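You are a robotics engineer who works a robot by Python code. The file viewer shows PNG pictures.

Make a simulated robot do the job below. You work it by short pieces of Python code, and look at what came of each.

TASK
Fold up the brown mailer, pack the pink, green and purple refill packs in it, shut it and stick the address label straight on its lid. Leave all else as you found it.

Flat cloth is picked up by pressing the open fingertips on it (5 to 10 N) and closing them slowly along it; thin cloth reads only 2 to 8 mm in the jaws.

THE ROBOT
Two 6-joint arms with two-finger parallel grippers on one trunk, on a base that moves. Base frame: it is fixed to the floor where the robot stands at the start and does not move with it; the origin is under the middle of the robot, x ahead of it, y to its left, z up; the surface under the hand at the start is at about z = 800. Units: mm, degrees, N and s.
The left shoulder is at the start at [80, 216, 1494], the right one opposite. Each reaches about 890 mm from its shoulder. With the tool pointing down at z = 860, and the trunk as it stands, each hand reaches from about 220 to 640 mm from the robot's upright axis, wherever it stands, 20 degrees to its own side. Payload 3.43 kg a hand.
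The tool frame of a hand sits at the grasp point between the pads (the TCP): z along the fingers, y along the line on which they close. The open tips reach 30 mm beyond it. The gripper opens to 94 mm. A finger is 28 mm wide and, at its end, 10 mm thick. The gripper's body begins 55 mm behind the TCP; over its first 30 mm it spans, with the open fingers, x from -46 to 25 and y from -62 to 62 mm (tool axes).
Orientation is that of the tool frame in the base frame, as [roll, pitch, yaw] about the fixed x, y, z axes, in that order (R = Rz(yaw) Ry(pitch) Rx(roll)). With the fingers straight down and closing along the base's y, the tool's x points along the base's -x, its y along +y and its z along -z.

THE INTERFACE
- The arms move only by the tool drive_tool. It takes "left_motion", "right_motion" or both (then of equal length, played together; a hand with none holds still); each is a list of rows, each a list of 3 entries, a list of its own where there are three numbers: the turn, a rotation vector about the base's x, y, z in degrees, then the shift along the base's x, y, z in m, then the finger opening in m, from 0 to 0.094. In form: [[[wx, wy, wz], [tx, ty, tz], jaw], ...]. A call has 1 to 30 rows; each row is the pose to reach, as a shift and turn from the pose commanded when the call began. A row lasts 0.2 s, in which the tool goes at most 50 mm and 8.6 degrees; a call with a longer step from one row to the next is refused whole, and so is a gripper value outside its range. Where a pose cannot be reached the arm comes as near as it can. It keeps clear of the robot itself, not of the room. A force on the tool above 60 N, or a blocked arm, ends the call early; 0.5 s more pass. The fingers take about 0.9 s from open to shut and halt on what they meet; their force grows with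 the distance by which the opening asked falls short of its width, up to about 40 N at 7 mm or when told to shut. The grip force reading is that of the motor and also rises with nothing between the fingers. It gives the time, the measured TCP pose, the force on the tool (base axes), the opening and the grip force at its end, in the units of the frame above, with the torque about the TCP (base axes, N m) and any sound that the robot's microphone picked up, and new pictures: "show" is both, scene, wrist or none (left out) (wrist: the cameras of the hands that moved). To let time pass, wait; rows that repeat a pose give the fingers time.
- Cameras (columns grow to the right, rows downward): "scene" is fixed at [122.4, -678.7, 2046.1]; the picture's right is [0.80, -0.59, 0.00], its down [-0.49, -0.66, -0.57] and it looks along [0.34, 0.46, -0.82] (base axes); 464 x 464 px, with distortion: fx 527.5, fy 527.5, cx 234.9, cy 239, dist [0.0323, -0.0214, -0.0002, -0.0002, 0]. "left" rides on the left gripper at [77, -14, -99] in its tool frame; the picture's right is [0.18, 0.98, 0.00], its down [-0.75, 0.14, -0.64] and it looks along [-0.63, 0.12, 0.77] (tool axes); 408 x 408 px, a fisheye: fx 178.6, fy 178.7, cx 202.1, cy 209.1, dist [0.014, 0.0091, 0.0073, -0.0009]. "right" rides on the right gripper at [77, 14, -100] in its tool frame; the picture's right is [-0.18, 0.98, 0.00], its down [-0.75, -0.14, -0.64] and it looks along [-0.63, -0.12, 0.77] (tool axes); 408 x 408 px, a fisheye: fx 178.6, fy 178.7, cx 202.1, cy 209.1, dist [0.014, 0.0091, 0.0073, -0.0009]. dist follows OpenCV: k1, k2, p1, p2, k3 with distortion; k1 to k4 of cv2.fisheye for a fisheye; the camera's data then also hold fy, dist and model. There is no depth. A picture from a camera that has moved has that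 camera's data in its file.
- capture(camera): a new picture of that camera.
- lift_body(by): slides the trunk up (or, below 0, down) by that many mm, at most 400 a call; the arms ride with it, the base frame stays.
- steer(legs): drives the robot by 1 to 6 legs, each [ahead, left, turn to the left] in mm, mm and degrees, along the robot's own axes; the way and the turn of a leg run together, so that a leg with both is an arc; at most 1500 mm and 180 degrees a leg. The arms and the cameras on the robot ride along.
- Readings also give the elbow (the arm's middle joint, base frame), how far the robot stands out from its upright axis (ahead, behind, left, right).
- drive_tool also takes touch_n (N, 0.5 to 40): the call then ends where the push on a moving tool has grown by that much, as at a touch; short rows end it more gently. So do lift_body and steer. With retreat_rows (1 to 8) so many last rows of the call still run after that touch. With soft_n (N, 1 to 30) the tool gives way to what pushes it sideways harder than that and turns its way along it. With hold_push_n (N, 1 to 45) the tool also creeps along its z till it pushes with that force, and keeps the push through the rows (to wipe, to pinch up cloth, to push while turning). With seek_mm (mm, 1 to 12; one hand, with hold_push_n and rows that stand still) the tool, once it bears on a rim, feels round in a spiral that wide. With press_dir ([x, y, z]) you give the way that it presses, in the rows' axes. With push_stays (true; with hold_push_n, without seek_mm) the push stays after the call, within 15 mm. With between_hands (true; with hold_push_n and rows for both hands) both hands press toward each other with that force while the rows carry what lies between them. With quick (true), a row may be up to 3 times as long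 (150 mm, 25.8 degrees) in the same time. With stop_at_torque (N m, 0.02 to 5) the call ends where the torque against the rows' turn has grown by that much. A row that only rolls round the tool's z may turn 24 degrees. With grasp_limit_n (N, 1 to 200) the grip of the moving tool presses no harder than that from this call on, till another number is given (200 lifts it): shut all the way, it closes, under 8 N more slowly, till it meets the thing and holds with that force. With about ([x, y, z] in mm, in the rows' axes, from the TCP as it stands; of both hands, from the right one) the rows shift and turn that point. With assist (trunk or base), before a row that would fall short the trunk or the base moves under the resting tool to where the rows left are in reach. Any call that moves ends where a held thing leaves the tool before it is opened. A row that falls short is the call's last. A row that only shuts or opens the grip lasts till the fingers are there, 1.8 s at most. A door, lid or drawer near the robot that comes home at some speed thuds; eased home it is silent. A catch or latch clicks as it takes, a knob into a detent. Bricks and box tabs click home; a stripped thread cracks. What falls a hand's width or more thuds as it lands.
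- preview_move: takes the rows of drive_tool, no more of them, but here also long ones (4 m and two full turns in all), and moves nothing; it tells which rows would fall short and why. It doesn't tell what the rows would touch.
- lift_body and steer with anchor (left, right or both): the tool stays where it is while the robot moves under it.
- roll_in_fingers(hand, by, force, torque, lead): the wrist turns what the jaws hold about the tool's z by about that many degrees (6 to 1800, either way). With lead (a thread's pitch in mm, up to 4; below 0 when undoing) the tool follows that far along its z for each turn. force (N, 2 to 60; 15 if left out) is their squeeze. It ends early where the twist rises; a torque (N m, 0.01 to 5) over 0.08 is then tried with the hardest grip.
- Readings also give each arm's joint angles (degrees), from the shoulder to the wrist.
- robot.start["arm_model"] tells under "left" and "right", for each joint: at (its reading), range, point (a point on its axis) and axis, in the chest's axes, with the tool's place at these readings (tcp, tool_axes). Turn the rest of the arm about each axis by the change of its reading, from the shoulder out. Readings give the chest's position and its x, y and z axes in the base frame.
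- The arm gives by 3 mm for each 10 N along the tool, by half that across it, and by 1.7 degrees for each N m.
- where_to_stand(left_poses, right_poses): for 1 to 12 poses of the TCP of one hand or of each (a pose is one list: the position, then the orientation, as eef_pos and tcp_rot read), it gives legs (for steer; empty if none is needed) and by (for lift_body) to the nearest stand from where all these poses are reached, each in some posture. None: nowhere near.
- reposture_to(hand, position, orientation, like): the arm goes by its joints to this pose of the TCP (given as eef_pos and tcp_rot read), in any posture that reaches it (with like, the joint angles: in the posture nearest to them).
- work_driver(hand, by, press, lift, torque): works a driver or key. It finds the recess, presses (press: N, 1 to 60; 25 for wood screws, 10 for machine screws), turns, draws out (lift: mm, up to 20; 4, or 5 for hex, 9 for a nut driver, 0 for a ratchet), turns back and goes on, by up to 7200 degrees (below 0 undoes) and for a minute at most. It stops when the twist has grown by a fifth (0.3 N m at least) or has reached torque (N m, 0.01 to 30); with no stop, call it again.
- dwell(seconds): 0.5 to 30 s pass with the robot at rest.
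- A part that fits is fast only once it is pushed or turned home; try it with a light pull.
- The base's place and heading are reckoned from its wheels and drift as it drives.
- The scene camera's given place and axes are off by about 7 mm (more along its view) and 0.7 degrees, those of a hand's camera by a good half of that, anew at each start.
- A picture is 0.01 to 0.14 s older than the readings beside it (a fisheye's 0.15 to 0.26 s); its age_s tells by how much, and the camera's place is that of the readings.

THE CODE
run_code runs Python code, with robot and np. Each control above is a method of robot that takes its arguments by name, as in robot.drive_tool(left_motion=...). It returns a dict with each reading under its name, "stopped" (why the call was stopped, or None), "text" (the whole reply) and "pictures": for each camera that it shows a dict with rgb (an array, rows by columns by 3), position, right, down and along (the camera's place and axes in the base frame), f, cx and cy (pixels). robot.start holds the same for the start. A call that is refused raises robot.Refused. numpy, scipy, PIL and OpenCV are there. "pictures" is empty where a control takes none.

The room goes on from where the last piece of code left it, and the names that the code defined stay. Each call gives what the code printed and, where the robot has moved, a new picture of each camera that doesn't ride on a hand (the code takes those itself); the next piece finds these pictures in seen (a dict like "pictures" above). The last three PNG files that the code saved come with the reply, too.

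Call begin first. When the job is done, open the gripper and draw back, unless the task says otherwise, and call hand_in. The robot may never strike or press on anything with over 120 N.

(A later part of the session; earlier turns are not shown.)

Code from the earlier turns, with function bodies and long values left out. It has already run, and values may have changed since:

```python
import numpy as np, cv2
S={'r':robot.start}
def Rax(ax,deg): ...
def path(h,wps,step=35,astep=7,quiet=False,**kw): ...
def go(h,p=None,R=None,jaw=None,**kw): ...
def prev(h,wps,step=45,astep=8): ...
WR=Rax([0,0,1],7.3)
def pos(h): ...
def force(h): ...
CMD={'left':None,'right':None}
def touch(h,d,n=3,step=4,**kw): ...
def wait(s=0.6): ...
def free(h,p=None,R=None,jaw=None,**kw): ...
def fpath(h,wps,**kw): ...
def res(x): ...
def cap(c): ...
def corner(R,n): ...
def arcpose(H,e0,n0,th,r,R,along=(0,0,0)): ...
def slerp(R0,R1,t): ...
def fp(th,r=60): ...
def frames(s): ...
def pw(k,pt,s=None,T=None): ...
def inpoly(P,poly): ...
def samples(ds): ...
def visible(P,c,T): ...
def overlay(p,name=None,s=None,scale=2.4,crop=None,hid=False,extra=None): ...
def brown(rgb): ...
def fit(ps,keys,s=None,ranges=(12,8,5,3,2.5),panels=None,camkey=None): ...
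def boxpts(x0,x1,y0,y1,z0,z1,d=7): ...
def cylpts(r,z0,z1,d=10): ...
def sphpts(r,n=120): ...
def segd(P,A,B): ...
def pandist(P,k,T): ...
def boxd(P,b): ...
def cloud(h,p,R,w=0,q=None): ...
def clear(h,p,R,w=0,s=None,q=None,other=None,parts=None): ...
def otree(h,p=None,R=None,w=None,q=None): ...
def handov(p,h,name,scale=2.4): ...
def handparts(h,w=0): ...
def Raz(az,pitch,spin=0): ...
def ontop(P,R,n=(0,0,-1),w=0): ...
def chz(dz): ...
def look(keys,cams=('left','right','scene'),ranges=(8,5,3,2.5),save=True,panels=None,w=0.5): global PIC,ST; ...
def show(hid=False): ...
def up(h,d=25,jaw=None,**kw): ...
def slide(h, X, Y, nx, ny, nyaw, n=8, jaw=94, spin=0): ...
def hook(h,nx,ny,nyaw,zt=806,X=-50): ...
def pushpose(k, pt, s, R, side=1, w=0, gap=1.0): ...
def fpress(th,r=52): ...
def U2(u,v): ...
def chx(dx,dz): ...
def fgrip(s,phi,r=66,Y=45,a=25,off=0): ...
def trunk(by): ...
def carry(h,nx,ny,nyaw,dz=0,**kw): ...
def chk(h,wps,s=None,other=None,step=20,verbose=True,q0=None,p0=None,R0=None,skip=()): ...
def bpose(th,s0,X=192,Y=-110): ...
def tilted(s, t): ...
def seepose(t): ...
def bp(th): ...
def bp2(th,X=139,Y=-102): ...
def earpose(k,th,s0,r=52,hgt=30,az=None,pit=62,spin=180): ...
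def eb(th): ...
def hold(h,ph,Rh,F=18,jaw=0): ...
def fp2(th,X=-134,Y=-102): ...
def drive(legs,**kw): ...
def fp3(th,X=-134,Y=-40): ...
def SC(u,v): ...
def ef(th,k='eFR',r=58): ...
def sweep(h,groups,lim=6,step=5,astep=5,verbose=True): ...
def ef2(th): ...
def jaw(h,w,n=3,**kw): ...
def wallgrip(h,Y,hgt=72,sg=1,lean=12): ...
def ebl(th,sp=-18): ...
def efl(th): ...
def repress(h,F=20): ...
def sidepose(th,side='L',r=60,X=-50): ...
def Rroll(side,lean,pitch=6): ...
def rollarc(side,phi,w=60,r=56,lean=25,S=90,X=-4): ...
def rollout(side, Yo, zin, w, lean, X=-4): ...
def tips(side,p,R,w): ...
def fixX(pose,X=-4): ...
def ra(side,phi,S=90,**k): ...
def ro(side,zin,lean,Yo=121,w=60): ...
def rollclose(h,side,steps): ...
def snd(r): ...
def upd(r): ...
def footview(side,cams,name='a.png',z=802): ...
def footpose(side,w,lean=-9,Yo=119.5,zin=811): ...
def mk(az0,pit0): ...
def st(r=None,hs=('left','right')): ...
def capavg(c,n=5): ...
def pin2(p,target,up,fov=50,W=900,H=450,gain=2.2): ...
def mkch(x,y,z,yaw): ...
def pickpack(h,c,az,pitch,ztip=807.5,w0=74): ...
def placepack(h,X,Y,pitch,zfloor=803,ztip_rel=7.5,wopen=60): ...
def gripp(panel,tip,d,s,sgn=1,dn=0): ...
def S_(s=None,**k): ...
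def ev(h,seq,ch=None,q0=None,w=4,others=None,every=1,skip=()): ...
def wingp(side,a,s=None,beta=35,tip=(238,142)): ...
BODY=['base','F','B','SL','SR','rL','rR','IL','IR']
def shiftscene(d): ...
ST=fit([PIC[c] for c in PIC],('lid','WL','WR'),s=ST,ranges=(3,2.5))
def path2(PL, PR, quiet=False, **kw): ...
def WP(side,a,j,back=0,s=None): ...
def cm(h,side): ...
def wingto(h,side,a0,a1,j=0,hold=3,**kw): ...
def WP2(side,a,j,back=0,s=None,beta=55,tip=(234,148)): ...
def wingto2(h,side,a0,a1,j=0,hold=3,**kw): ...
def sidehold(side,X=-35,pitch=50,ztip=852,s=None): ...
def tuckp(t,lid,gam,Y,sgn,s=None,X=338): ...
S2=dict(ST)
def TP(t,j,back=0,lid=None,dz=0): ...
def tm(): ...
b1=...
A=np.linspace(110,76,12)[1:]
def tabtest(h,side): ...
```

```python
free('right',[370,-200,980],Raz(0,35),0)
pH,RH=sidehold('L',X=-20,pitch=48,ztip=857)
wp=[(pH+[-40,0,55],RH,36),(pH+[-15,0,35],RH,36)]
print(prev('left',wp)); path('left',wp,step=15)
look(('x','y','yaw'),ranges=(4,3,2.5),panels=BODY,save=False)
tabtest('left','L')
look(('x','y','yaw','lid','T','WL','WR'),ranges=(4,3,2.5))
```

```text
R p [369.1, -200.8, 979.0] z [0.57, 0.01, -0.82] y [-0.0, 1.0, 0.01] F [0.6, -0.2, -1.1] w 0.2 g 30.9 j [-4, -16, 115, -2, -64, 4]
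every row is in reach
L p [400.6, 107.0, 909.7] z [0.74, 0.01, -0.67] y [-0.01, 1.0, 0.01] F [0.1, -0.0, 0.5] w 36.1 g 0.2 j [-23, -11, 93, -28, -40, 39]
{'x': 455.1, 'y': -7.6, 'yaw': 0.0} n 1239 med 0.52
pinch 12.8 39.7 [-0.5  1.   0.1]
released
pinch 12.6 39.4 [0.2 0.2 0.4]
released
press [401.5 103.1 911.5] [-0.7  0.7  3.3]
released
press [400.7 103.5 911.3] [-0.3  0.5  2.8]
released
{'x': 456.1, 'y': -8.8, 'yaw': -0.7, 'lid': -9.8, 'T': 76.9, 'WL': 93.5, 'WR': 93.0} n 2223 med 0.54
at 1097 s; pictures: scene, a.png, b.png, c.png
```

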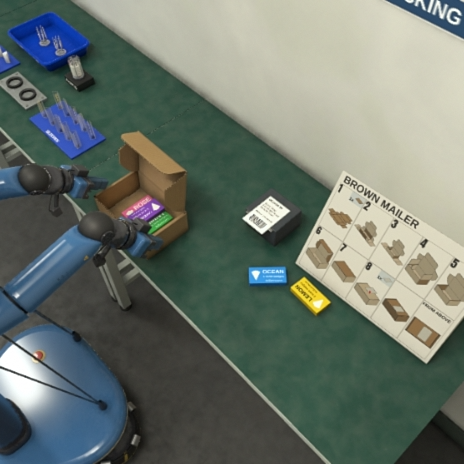

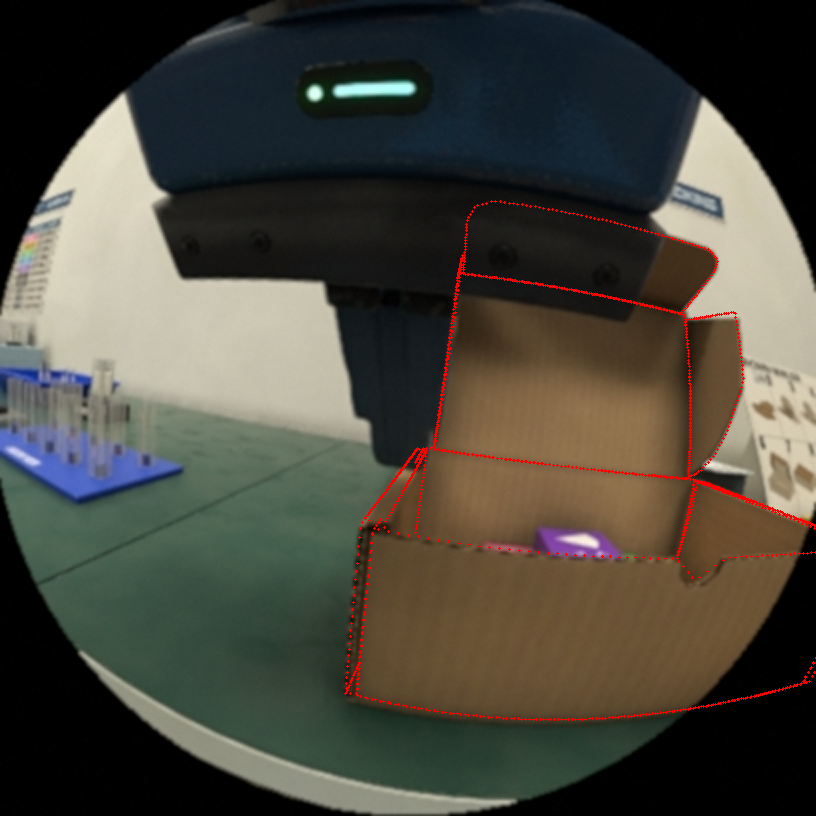

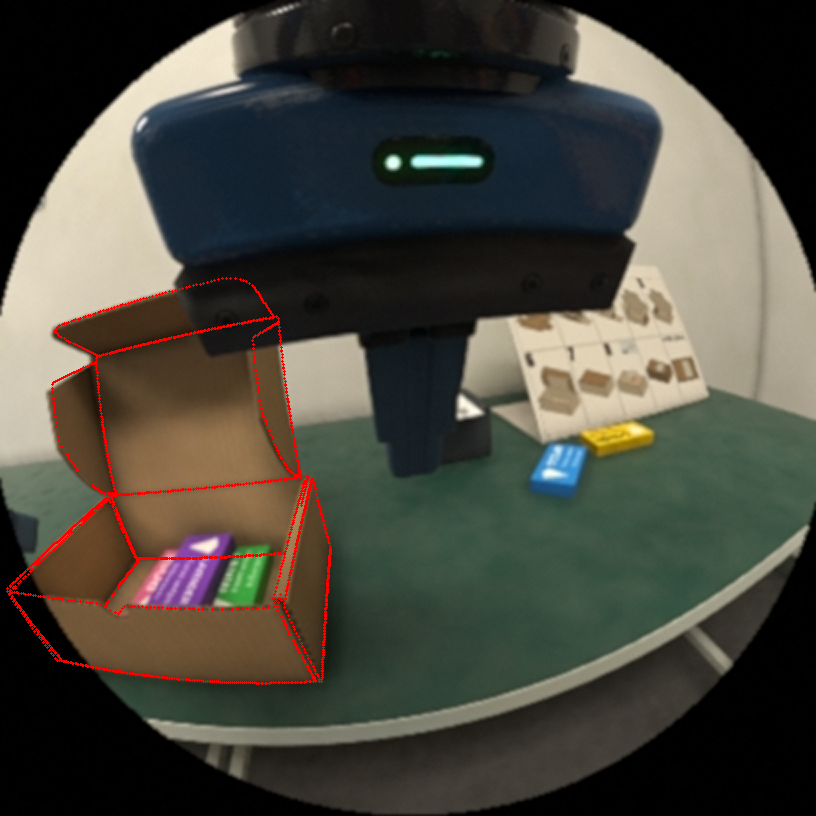

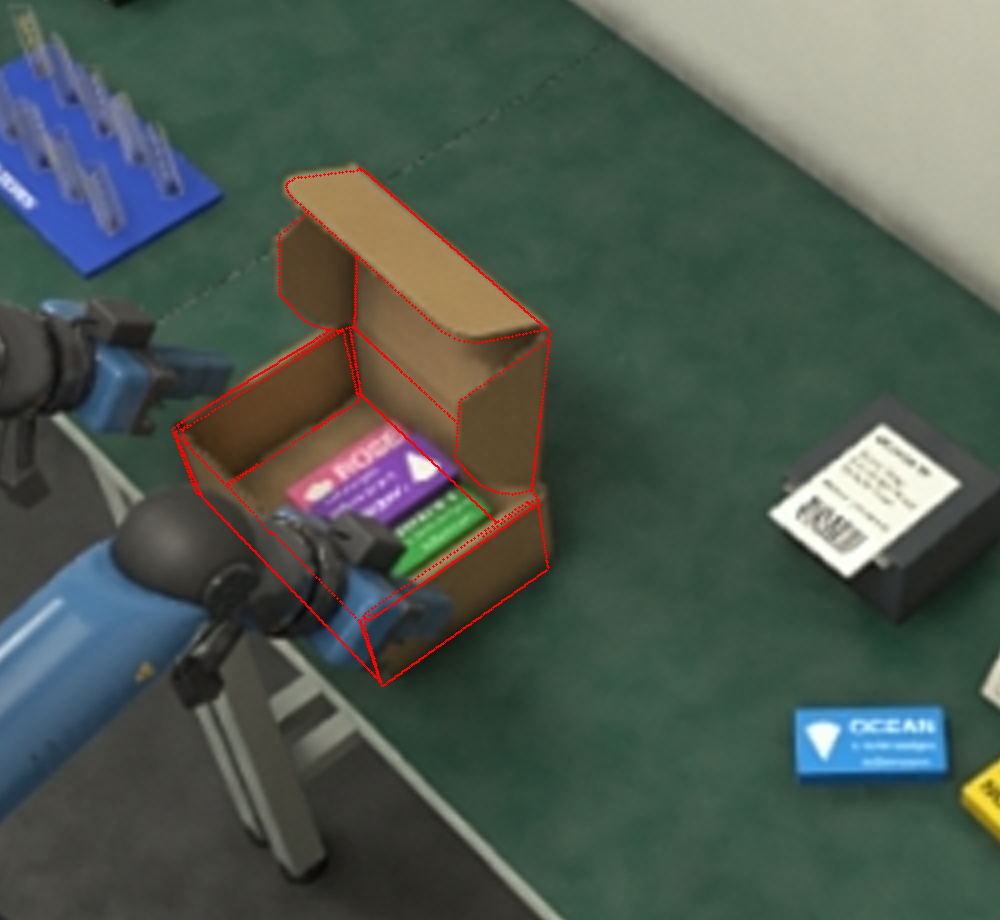

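```python
s3=fit([PIC['left'],PIC['right'],PIC['scene']],('x','y','yaw','z','F','B','lid'),s=ST,ranges=(3,2.5))
s3=fit([PIC['left'],PIC['right']],('x','y','yaw','z','F','B','lid'),s=ST,ranges=(3,2.5))
```

```text
{'x': 455.9, 'y': -8.6, 'yaw': -0.6, 'z': 800.4, 'F': 90.7, 'B': 85.2, 'lid': -7.9} n 2218 med 0.51
{'x': 455.8, 'y': -8.8, 'yaw': -0.5, 'z': 800.0, 'F': 90.6, 'B': 85.9, 'lid': -7.6} n 1408 med 0.42
at 1097 s; pictures: none, as the robot has not moved
```

```python
ST.update(x=456,y=-8.6,yaw=-0.5,z=800.5,F=90.5,B=86,lid=-8,T=76.5,WL=93,WR=93); S3=dict(ST)
def SS(phi,T=76.5,s=None): return S_(s or S3,B=90,lid=phi,T=T)
def LP(phi,d=112,Y=-55,s=None,pitch=0):
    R=Raz((s or S3)['yaw'],pitch); return pushpose('lid',(151.5+d,Y),SS(phi,s=s),R,1,0,gap=3),R
RL_=Raz(-0.5,65,-90)
if RL_[1,0]<0: RL_=Raz(-0.5,65,90)
def TQ(phi,T,d=42,Y=45,s=None): return pushpose('T',(295.5+d,Y),SS(phi,T,s),RL_,1,0,gap=3),RL_
pB=pushpose('F',(-73.5-64,45),S3,RL_,1,0,gap=5)
print(RL_.round(2),pB)
phis=[0,15,30,45,52]
tl=ev('left',[('blk',SS(p),pB,RL_) for p in phis],q0=[-30,0,0,90,-40,-45,-40],w=0)
ev('right',[(p,SS(p))+LP(p,112 if p<30 else 100) for p in phis],q0=[-10,40,0,50,0,-100,10],others=tl,w=0,skip=('lid',))
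seq=[(52,76.5),(52,95),(52,110),(58,110),(65,110)]
tl=ev('left',[((p,t),SS(p,t))+TQ(p,t) for p,t in seq],q0=[-30,0,0,90,-40,-45,-40],w=0,skip=('T',))
ev('right',[(p,SS(p,t))+LP(p,90) for p,t in seq],q0=[-10,40,0,50,0,-100,10],others=tl,w=0,skip=('lid',));
```

```text
[[ 0.01  0.42  0.91]
 [ 1.   -0.   -0.01]
 [-0.    0.91 -0.42]] [347.04075832  37.35258642 868.22861001]
l blk [347, 37, 868] [-46, -10, 73, -82, -41, 13] e 0.0 {'body': ('F', 84), 'cam': ('SL', 115), 'fing': ('F', 5), 'arm': ('F', 192)}
l blk [347, 37, 868] [-46, -10, 73, -82, -41, 13] e 0.0 {'body': ('F', 84), 'cam': ('SL', 115), 'fing': ('F', 5), 'arm': ('F', 192)}
l blk [347, 37, 868] [-46, -10, 73, -82, -41, 13] e 0.0 {'body': ('T', 73), 'cam': ('SL', 115), 'fing': ('F', 5), 'arm': ('T', 185)}
l blk [347, 37, 868] [-46, -10, 73, -82, -41, 13] e 0.0 {'body': ('T', 42), 'cam': ('T', 102), 'fing': ('F', 5), 'arm': ('T', 160)}
l blk [347, 37, 868] [-46, -10, 73, -82, -41, 13] e 0.0 {'body': ('T', 43), 'cam': ('T', 91), 'fing': ('F', 5), 'arm': ('T', 155)}
r 0 [546, -64, 1020] [-16, 38, 58, 0, -96, 16] e 0.0 {'body': ('T', 50), 'cam': ('T', 67), 'fing': ('T', 3), 'arm': ('T', 145)}
r 15 [517, -64, 1017] [-17, 32, 67, 0, -99, 17] e 0.0 {'body': ('lid', 55), 'cam': ('T', 87), 'fing': ('T', 11), 'arm': ('T', 157)}
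r 30 [496, -64, 997] [-17, 28, 70, 0, -98, 18] e 0.0 {'body': ('T', 50), 'cam': ('T', 83), 'fing': ('T', 25), 'arm': ('T', 154)}
r 45 [474, -64, 981] [-18, 25, 73, 0, -98, 18] e 0.0 {'body': ('lid', 60), 'cam': ('lid', 89), 'fing': ('T', 33), 'arm': ('lid', 162)}
r 52 [466, -64, 972] [-18, 23, 74, 0, -97, 19] e 0.0 {'body': ('T', 65), 'cam': ('T', 92), 'fing': ('T', 37), 'arm': ('T', 166)}
l (52, 76.5) [359, 37, 965] [-44, -15, 97, -63, -45, -14] e 0.0 {'body': ('T', 73), 'cam': ('T', 107), 'fing': ('lid', 27), 'arm': ('T', 182)}
l (52, 95) [367, 37, 953] [-43, -14, 94, -64, -43, -12] e 0.0 {'body': ('T', 84), 'cam': ('T', 116), 'fing': ('lid', 26), 'arm': ('T', 193)}
l (52, 110) [370, 37, 935] [-43, -13, 89, -67, -41, -8] e 0.0 {'body': ('T', 83), 'cam': ('T', 119), 'fing': ('lid', 37), 'arm': ('T', 193)}
l (58, 110) [365, 37, 919] [-43, -12, 86, -71, -41, -3] e 0.0 {'body': ('lid', 79), 'cam': ('T', 117), 'fing': ('F', 20), 'arm': ('lid', 190)}
l (65, 110) [361, 37, 902] [-44, -11, 82, -74, -40, 2] e 0.0 {'body': ('T', 74), 'cam': ('lid', 114), 'fing': ('F', 2), 'arm': ('T', 185)}
r 52 [474, -64, 966] [-18, 24, 71, 0, -95, 18] e 0.0 {'body': ('lid', 64), 'cam': ('hand', 58), 'fing': ('WR', 38), 'arm': ('hand', 127)}
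r 52 [474, -64, 966] [-18, 24, 71, 0, -95, 18] e 0.0 {'body': ('T', 64), 'cam': ('hand', 56), 'fing': ('WR', 38), 'arm': ('hand', 134)}
r 52 [474, -64, 966] [-18, 24, 71, 0, -95, 18] e 0.0 {'body': ('T', 64), 'cam': ('hand', 64), 'fing': ('WR', 38), 'arm': ('hand', 146)}
r 58 [468, -64, 959] [-18, 24, 71, 0, -95, 19] e 0.0 {'body': ('lid', 69), 'cam': ('hand', 69), 'fing': ('WR', 39), 'arm': ('hand', 154)}
r 65 [463, -64, 949] [-18, 23, 71, 0, -93, 19] e 0.0 {'body': ('lid', 75), 'cam': ('hand', 74), 'fing': ('WR', 39), 'arm': ('hand', 162)}
at 1097 s; pictures: none, as the robot has not moved
```

```python
Rr=Raz(-0.5,0)
wl=[([370,110,950],Raz(0,50),0),([320,70,930],slerp(Raz(0,55),RL_,0.5),0),([315,40,900],RL_,0),(pB+[-15,0,0],RL_,0)]
wr=[([470,-210,1070],Raz(0,25),0),([590,-170,1085],Raz(0,6),0),([596,-64,1070],Rr,0),([596,-64,1020],Rr,0)]
CMD['left']=CMD['right']=None
chk('left',wl); tl_=prev('left',wl); chk('right',wr); tr_=prev('right',wr); print(tl_,tr_)
if 'every' in tl_ and 'every' in tr_:
    path('right',wr[:3],step=25,astep=6); path('right',wr[3:],step=10,touch_n=4)
    path('left',wl,step=20,astep=6); go('left',pB,RL_,0,step=3,touch_n=4)
    look(('x','y','yaw','lid'),ranges=(4,3,2.5))
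```

```text
left ikerr 0.0 {'body': ('SL', 86), 'cam': ('SL', 117), 'fing': ('F', 20), 'arm': ('SL', 195)} qmin [-52, -20, 75, -81, -48, 6] qmax [-24, -12, 104, -28, -42, 39]
right ikerr 0.0 {'body': ('T', 53), 'cam': ('T', 55), 'fing': ('lid', 18), 'arm': ('T', 153)} qmin [-14, -13, 30, -1, -100, 1] qmax [-1, 53, 115, 0, -69, 15]
every row is in reach every row is in reach
R p [596.2, -63.6, 1071.0] z [0.0, -0.01, -1.0] y [0.01, 1.0, -0.01] F [-0.7, -0.6, 0.7] w 0.2 g 31.3 j [-14, 50, 45, 0, -94, 15]
R p [595.4, -64.4, 1018.8] z [0.0, -0.01, -1.0] y [0.01, 1.0, -0.01] F [0.1, -0.3, -0.2] w 0.2 g 30.8 j [-15, 52, 31, 0, -83, 15]
L p [333.2, 36.3, 867.9] z [0.9, -0.01, -0.43] y [0.43, -0.0, 0.9] F [0.5, -0.7, -1.0] w 0.2 g 30.5 j [-49, -12, 75, -80, -44, 13]
L p [347.3, 37.6, 868.6] z [0.9, -0.01, -0.43] y [0.43, 0.0, 0.9] F [-1.9, -0.2, 0.6] w 0.2 g 31.3 j [-46, -10, 74, -81, -41, 12]
{'x': 460.9, 'y': -8.1, 'yaw': -0.1, 'lid': -5.6} n 1694 med 0.48
at 1110 s; pictures: scene, a.png, b.png, c.png
```

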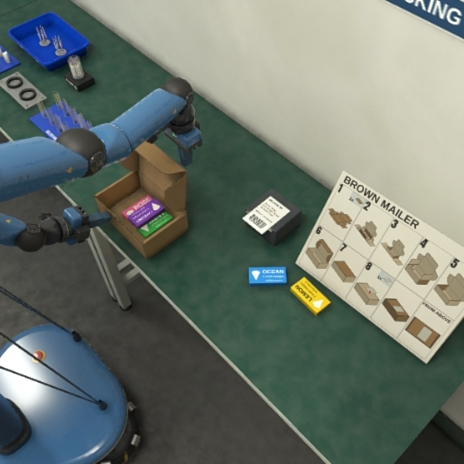

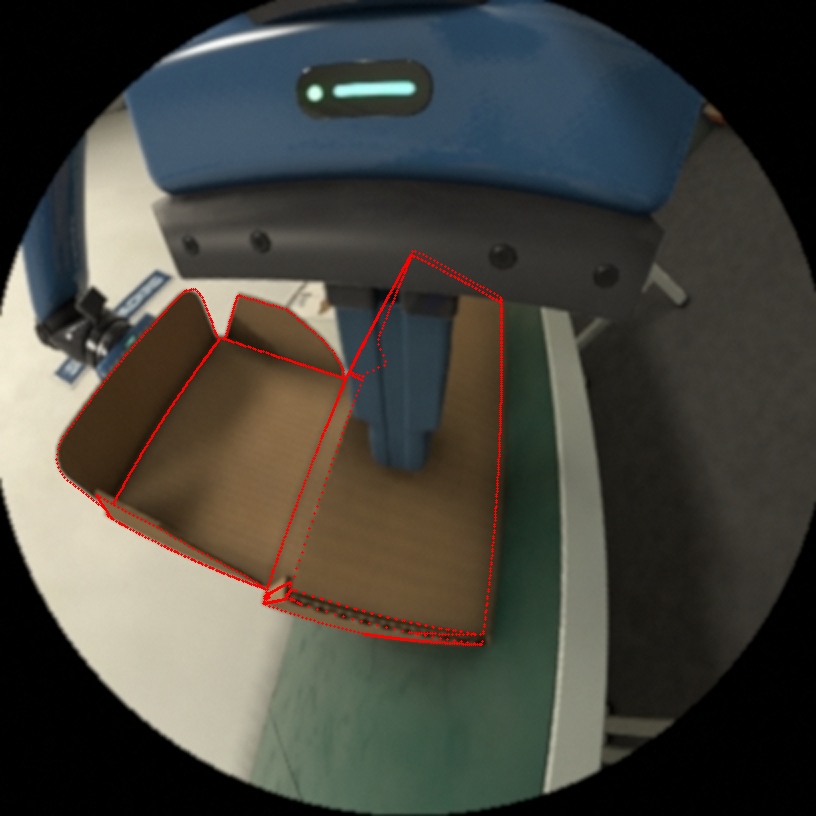

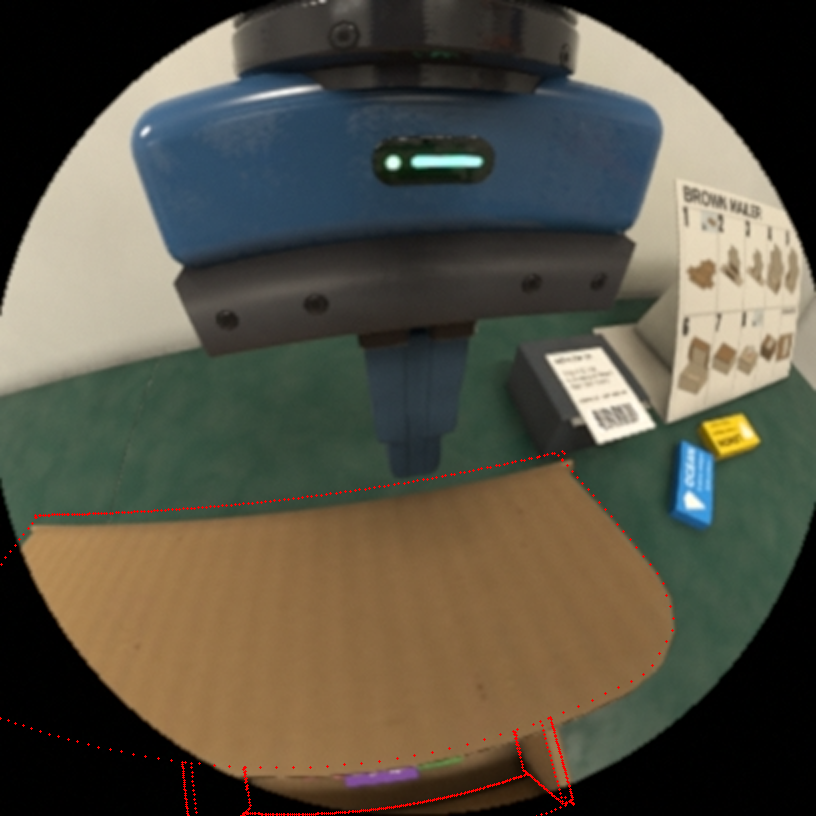

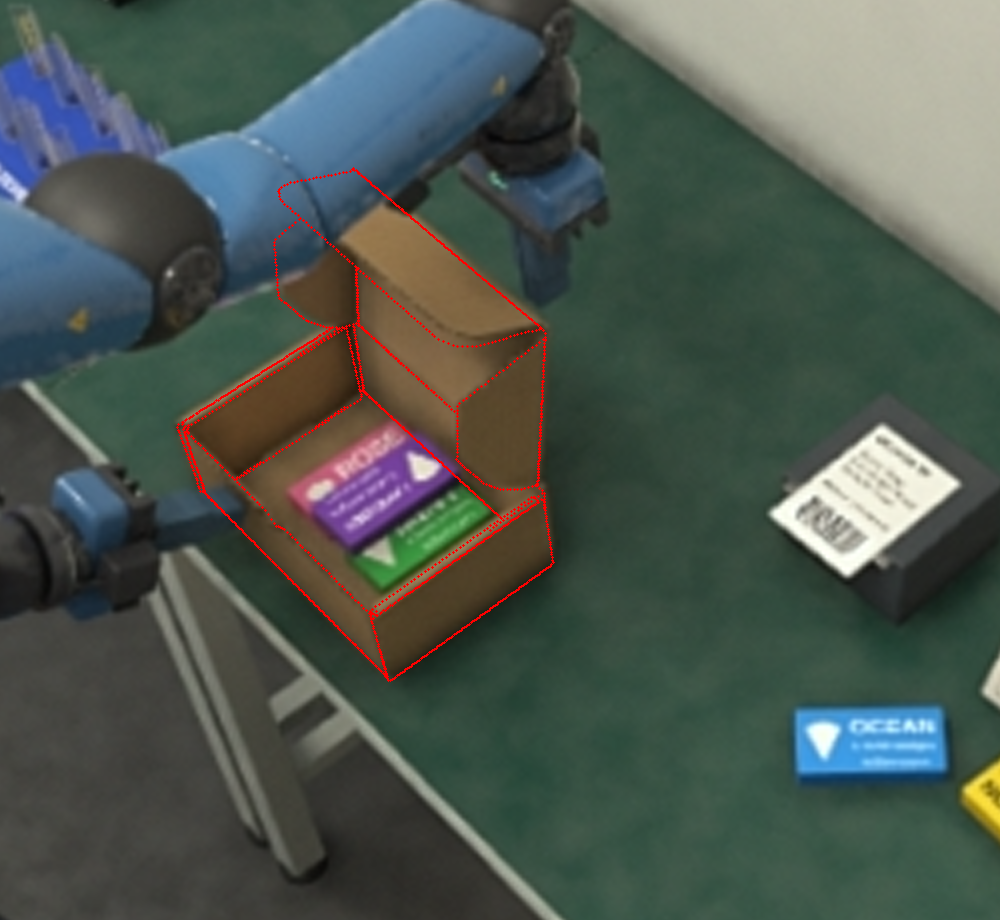

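```python
S3.update(x=458,y=-8.3,yaw=-0.3)
def lidto(a0,a1,d0,d1,Y=-55,n=None,tn=6,pitch=0):
    n=n or int(np.ceil(abs(a1-a0)/2)); A=np.linspace(a0,a1,n+1)[1:]; D=np.linspace(d0,d1,n+1)[1:]
    w=[LP(a,d,Y,pitch=pitch)+(0,) for a,d in zip(A,D)]
    r=path('right',w+[w[-1]]*3,quiet=True,touch_n=tn); print('lid',a1,'FR',np.round(WR.T@r.get('right_mean force',r['right_contact_force']),1),'FL',np.round(force('left'),1),r['stopped']); return r
r=go('right',*LP(0),0,step=4,touch_n=6)
for a0,a1,d0,d1 in ((0,16,112,112),(16,32,112,108)):
    r=lidto(a0,a1,d0,d1)
    if r['stopped']: break
ST=SS(a1)
look(('x','y','yaw','lid','T','WL','WR'),ranges=(6,4,3,2.5))
```

```text
R p [548.2, -63.0, 1020.0] z [0.0, -0.01, -1.0] y [0.01, 1.0, -0.01] F [1.1, -0.5, 0.4] w 0.2 g 30.8 j [-16, 38, 57, 0, -95, 16]
lid 16 FR [ 1.4 -0.3  0.4] FL [-1.4  0.1  0. ] None
lid 32 FR [ 2.1 -0.3  1. ] FL [-1.7  0.6  0.5] None
{'x': 457.3, 'y': -8.0, 'yaw': -0.5, 'lid': 30.0, 'T': 70.4, 'WL': 93.3, 'WR': 81.8} n 1525 med 0.45
at 1119 s; pictures: scene, a.png, b.png, c.png
```

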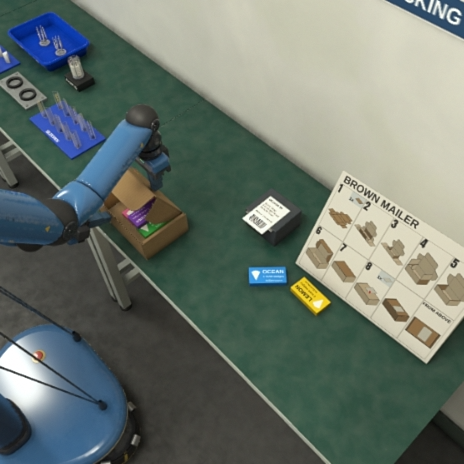

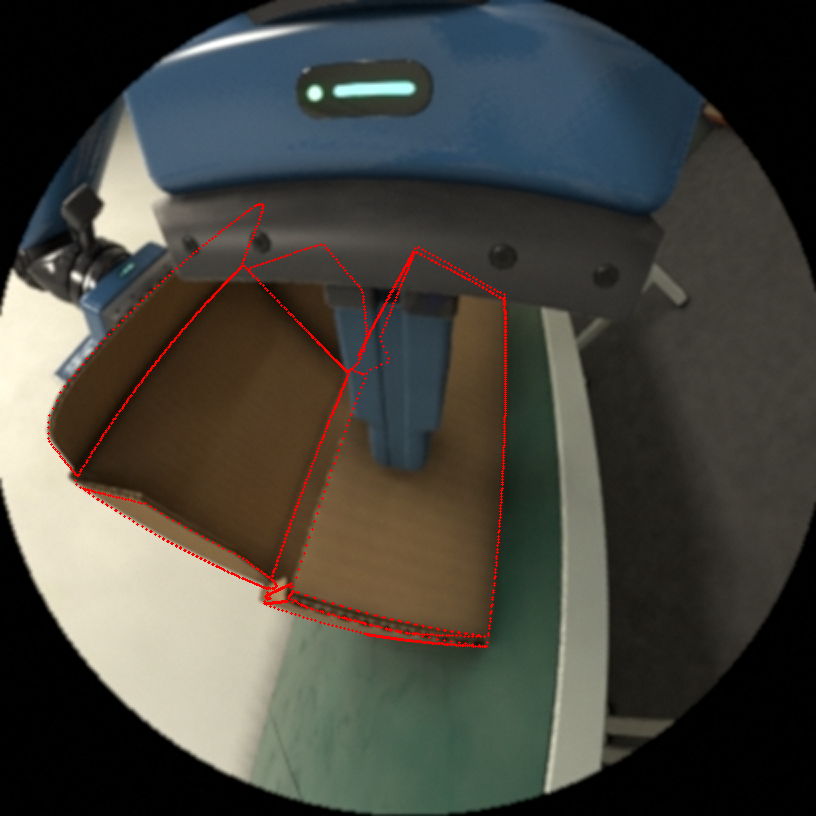

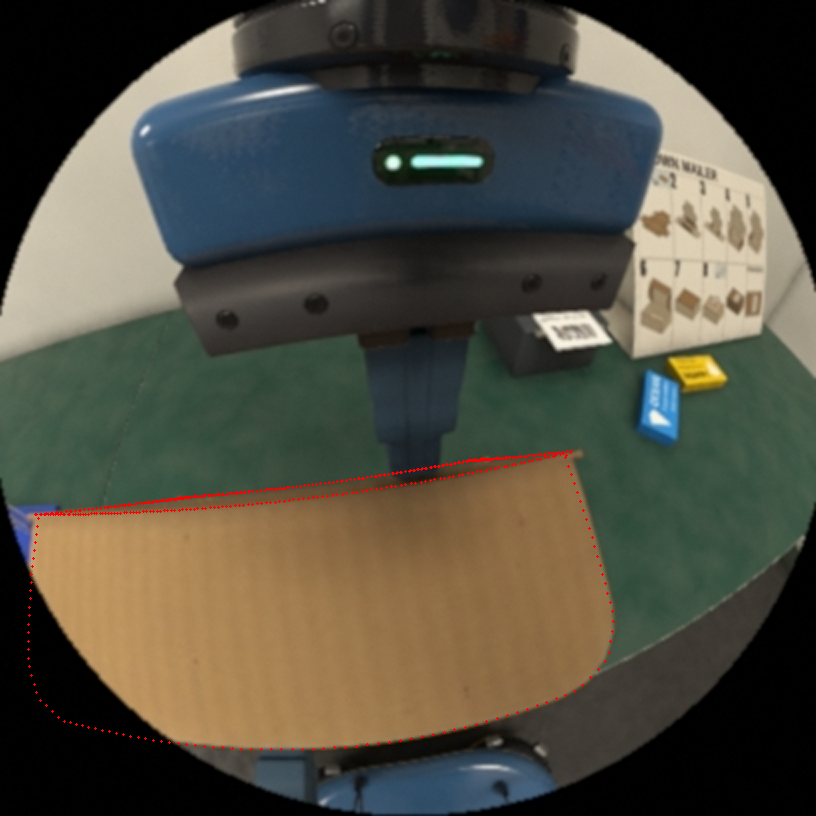

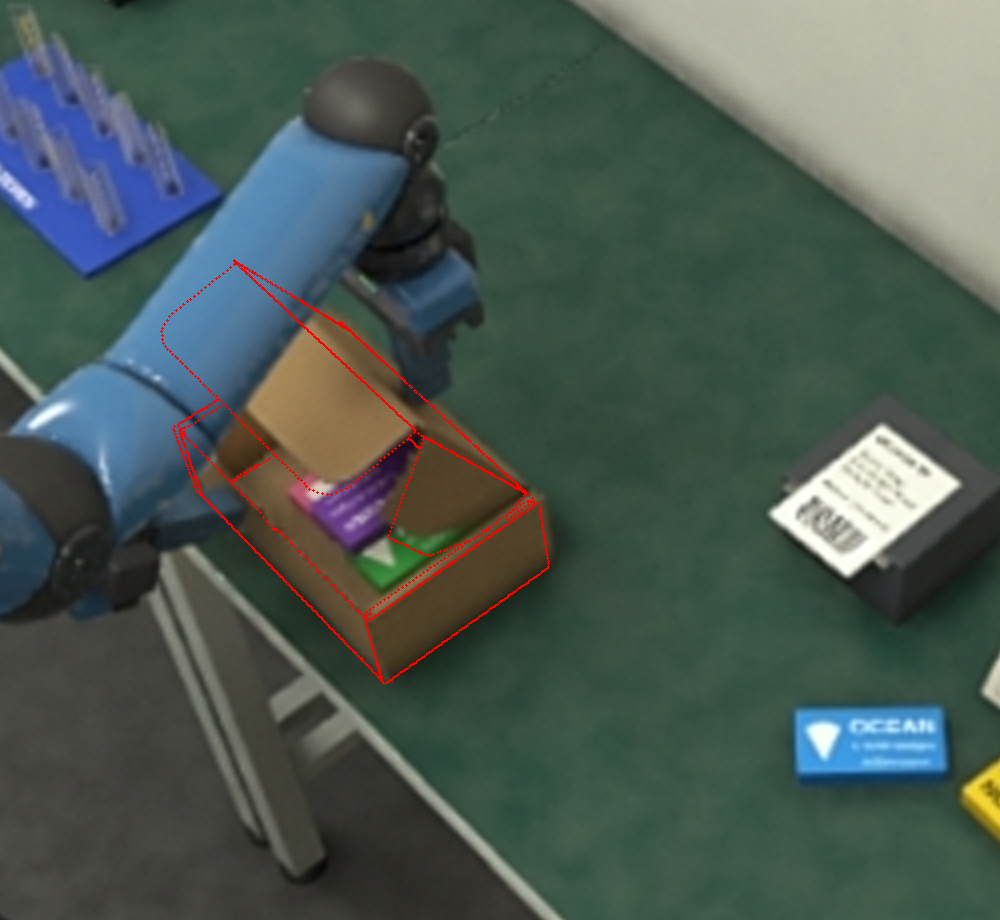

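```python
ST=fit([PIC[c] for c in PIC],('x','y','yaw','B','lid','T'),s=S_(WR=93,WL=93,T=76,B=87,lid=33),ranges=(5,3,2.5))
r=lidto(32,42,108,102)
if not r['stopped']: r=lidto(42,50,102,96)
ST['lid']+=18
look(('x','y','yaw','B','lid','T'),ranges=(6,4,3,2.5))
```

```text
{'x': 458.9, 'y': -7.9, 'yaw': -0.2, 'B': 91.7, 'lid': 26.8, 'T': 79.3} n 1443 med 0.51
lid 42 FR [ 2.  -0.1  1.7] FL [-0.3 -0.3  0.6] None
lid 50 FR [ 0.5 -0.3  2.9] FL [ 0.6 -0.2  0.3] None
{'x': 458.4, 'y': -7.4, 'yaw': 0.0, 'B': 92.5, 'lid': 45.2, 'T': 74.3} n 1388 med 0.58
at 1122 s; pictures: scene, a.png, b.png, c.png
```

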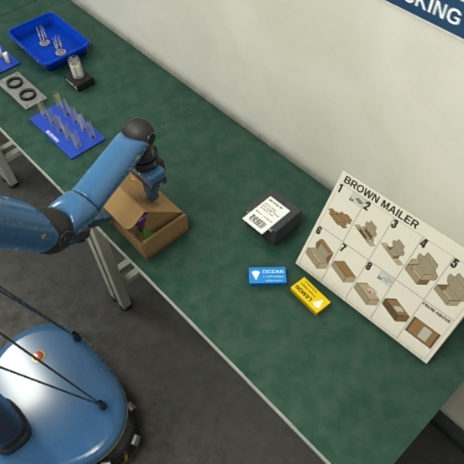

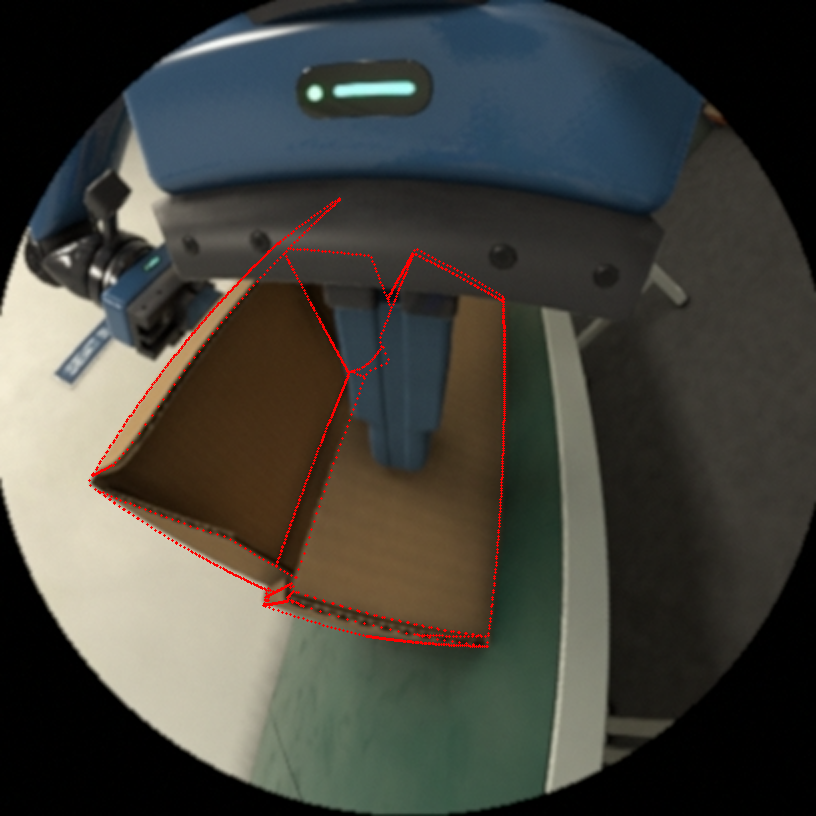

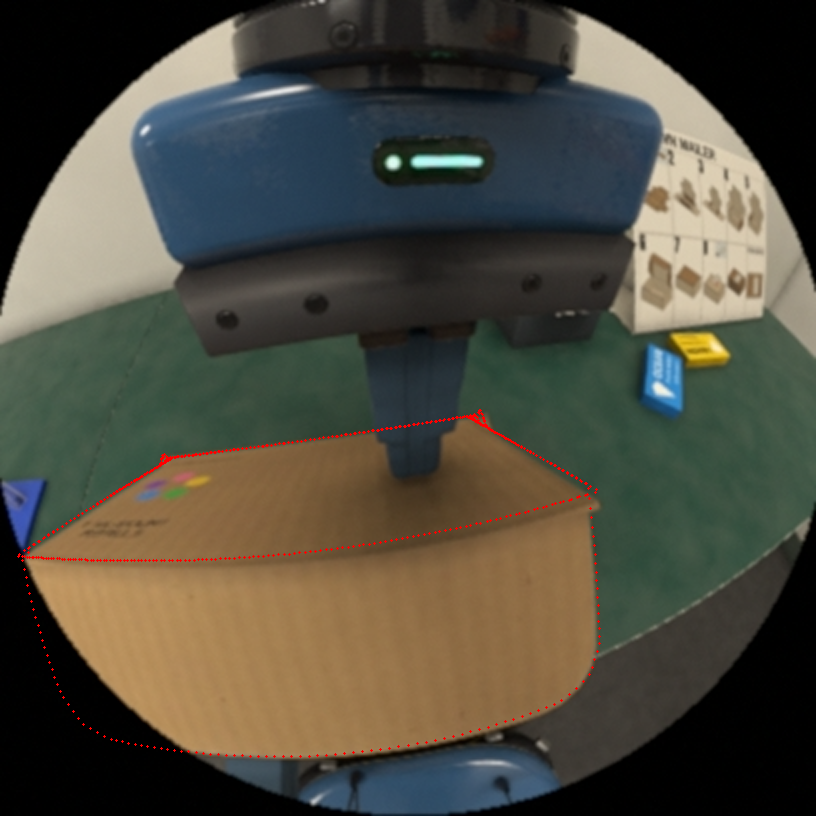

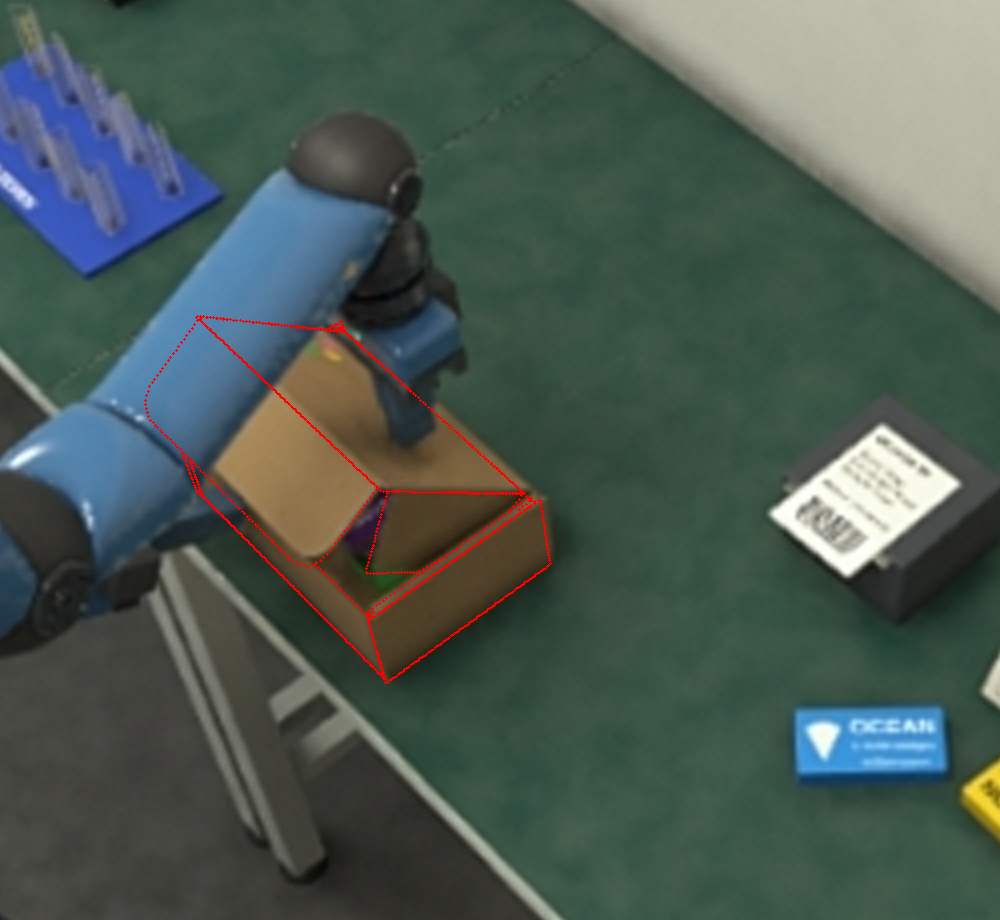

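```python
S3.update(x=458,y=-7.8,yaw=-0.2)
p0,_=TQ(50,76)
nT=frames(SS(50,76))['T'][:3,2]
wl=[(pos('left')+[-55,0,0],RL_,0),([295,37,950],RL_,0),(p0-nT*22,RL_,0)]
oh=otree('right'); CMD['left']=None
chk('left',wl,s=SS(50),other=oh); t=prev('left',wl); print(t)
if 'every' in t:
    path('left',wl,step=14)
    for t0,t1 in ((76,94),(94,110)):
        A=np.linspace(t0,t1,9); w=[TQ(50,a)+(0,) for a in A]
        r=path('left',w+[w[-1]]*3,step=5,quiet=True,touch_n=9); print(t1,np.round(force('left'),1),np.round(force('right'),1),r['stopped'])
        if r['stopped']: break
    ST=SS(50,t1)
    look(('x','y','yaw','B','lid','T'),ranges=(6,4,3,2.5))
```

```text
left ikerr 0.0 {'body': ('T', 60), 'cam': ('T', 112), 'fing': ('F', 25), 'arm': ('hand', 131)} qmin [-57, -21, 75, -80, -55, -18] qmax [-46, -12, 103, -60, -44, 16]
every row is in reach
L p [348.3, 37.4, 987.3] z [0.91, -0.01, -0.42] y [0.42, -0.0, 0.91] F [-0.9, -0.4, 0.7] w 0.2 g 31.1 j [-46, -17, 103, -60, -49, -18]
94 [-2.5  2.3  1.6] [0.1 0.2 0.6] None
110 [-2.4 -0.2  1.2] [ 0.  -0.5  0.5] None
{'x': 466.0, 'y': -8.0, 'yaw': -2.0, 'B': 92.9, 'lid': 50.5, 'T': 100.0} n 1406 med 0.52
at 1132 s; pictures: scene, a.png, b.png, c.png
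```

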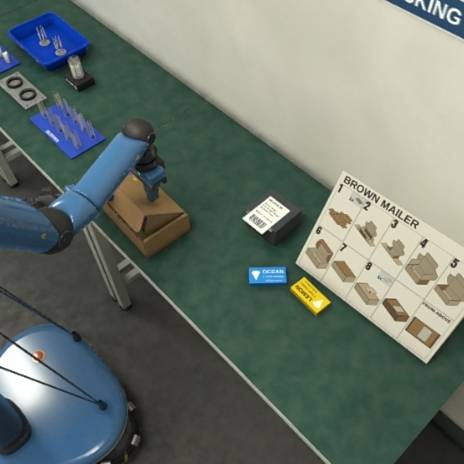

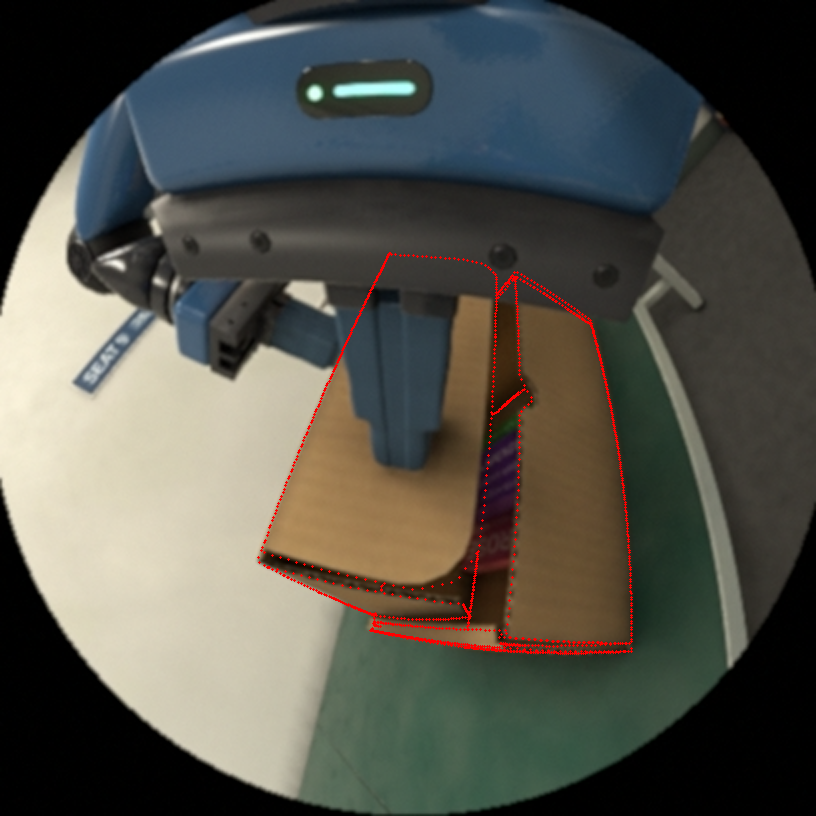

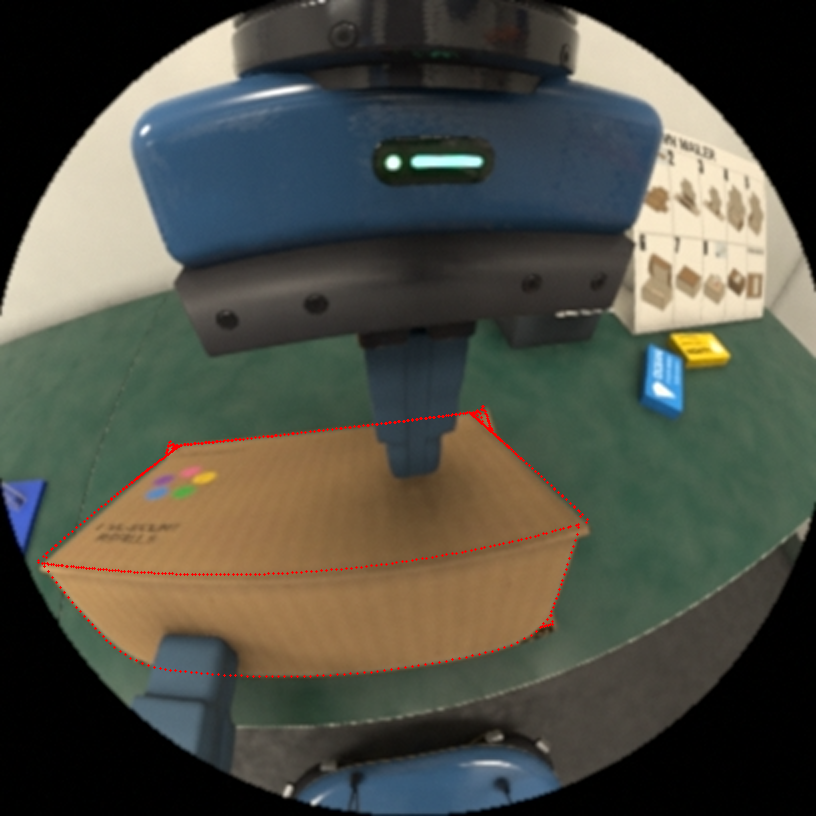

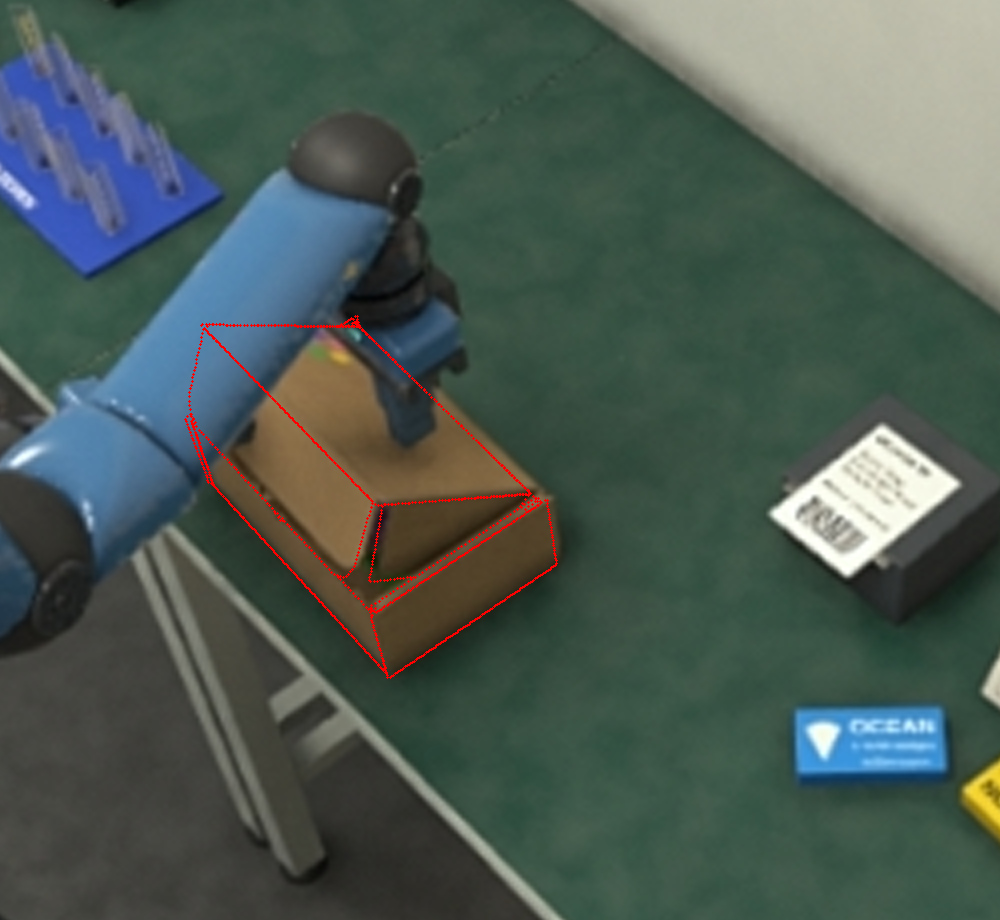

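```python
S3.update(x=ST['x'],y=ST['y'],yaw=ST['yaw']); BB=ST['B']
def SS(phi,T=76.5,s=None): return S_(s or S3,B=BB,lid=phi-(BB-90),T=T)
RL_=Rax([0,0,1],-1.5)@RL_
phi=ST['lid']+BB-90; print(phi)
oh=otree('right')
w=[TQ(phi,88,46,35)+(0,),TQ(phi,74,60,25)+(0,),TQ(phi,76,68,25)+(0,)]
for (p,R,j) in w: print(clear('left',p,R,0,SS(phi,80),None,oh))
path('left',w,step=5,touch_n=8)
look(('x','y','yaw','B','lid','T'),ranges=(12,8,6,4,3,2.5),save=False) if False else None
wait(0.5); PIC={c:cap(c) for c in PIC}
ST=fit([PIC[c] for c in PIC],('x','y','yaw','lid','T'),s=SS(phi,78),ranges=(6,4,3,2.5)); show()
```

```text
53.32652958058375
{'body': ('hand', 55), 'cam': ('T', 104), 'fing': ('T', 0)}
{'body': ('hand', 62), 'cam': ('T', 119), 'fing': ('T', 9)}
{'body': ('hand', 69), 'cam': ('T', 121), 'fing': ('T', 8)}
L p [342.9, 20.0, 943.8] z [0.91, -0.03, -0.42] y [0.42, -0.02, 0.91] F [-0.6, -0.2, -0.1] w 0.2 g 31.4 j [-49, -15, 93, -67, -46, -8]
{'x': 465.9, 'y': -9.5, 'yaw': -2.2, 'lid': 47.8, 'T': 78.6} n 1482 med 0.56
at 1135 s; pictures: scene, a.png, b.png, c.png
```

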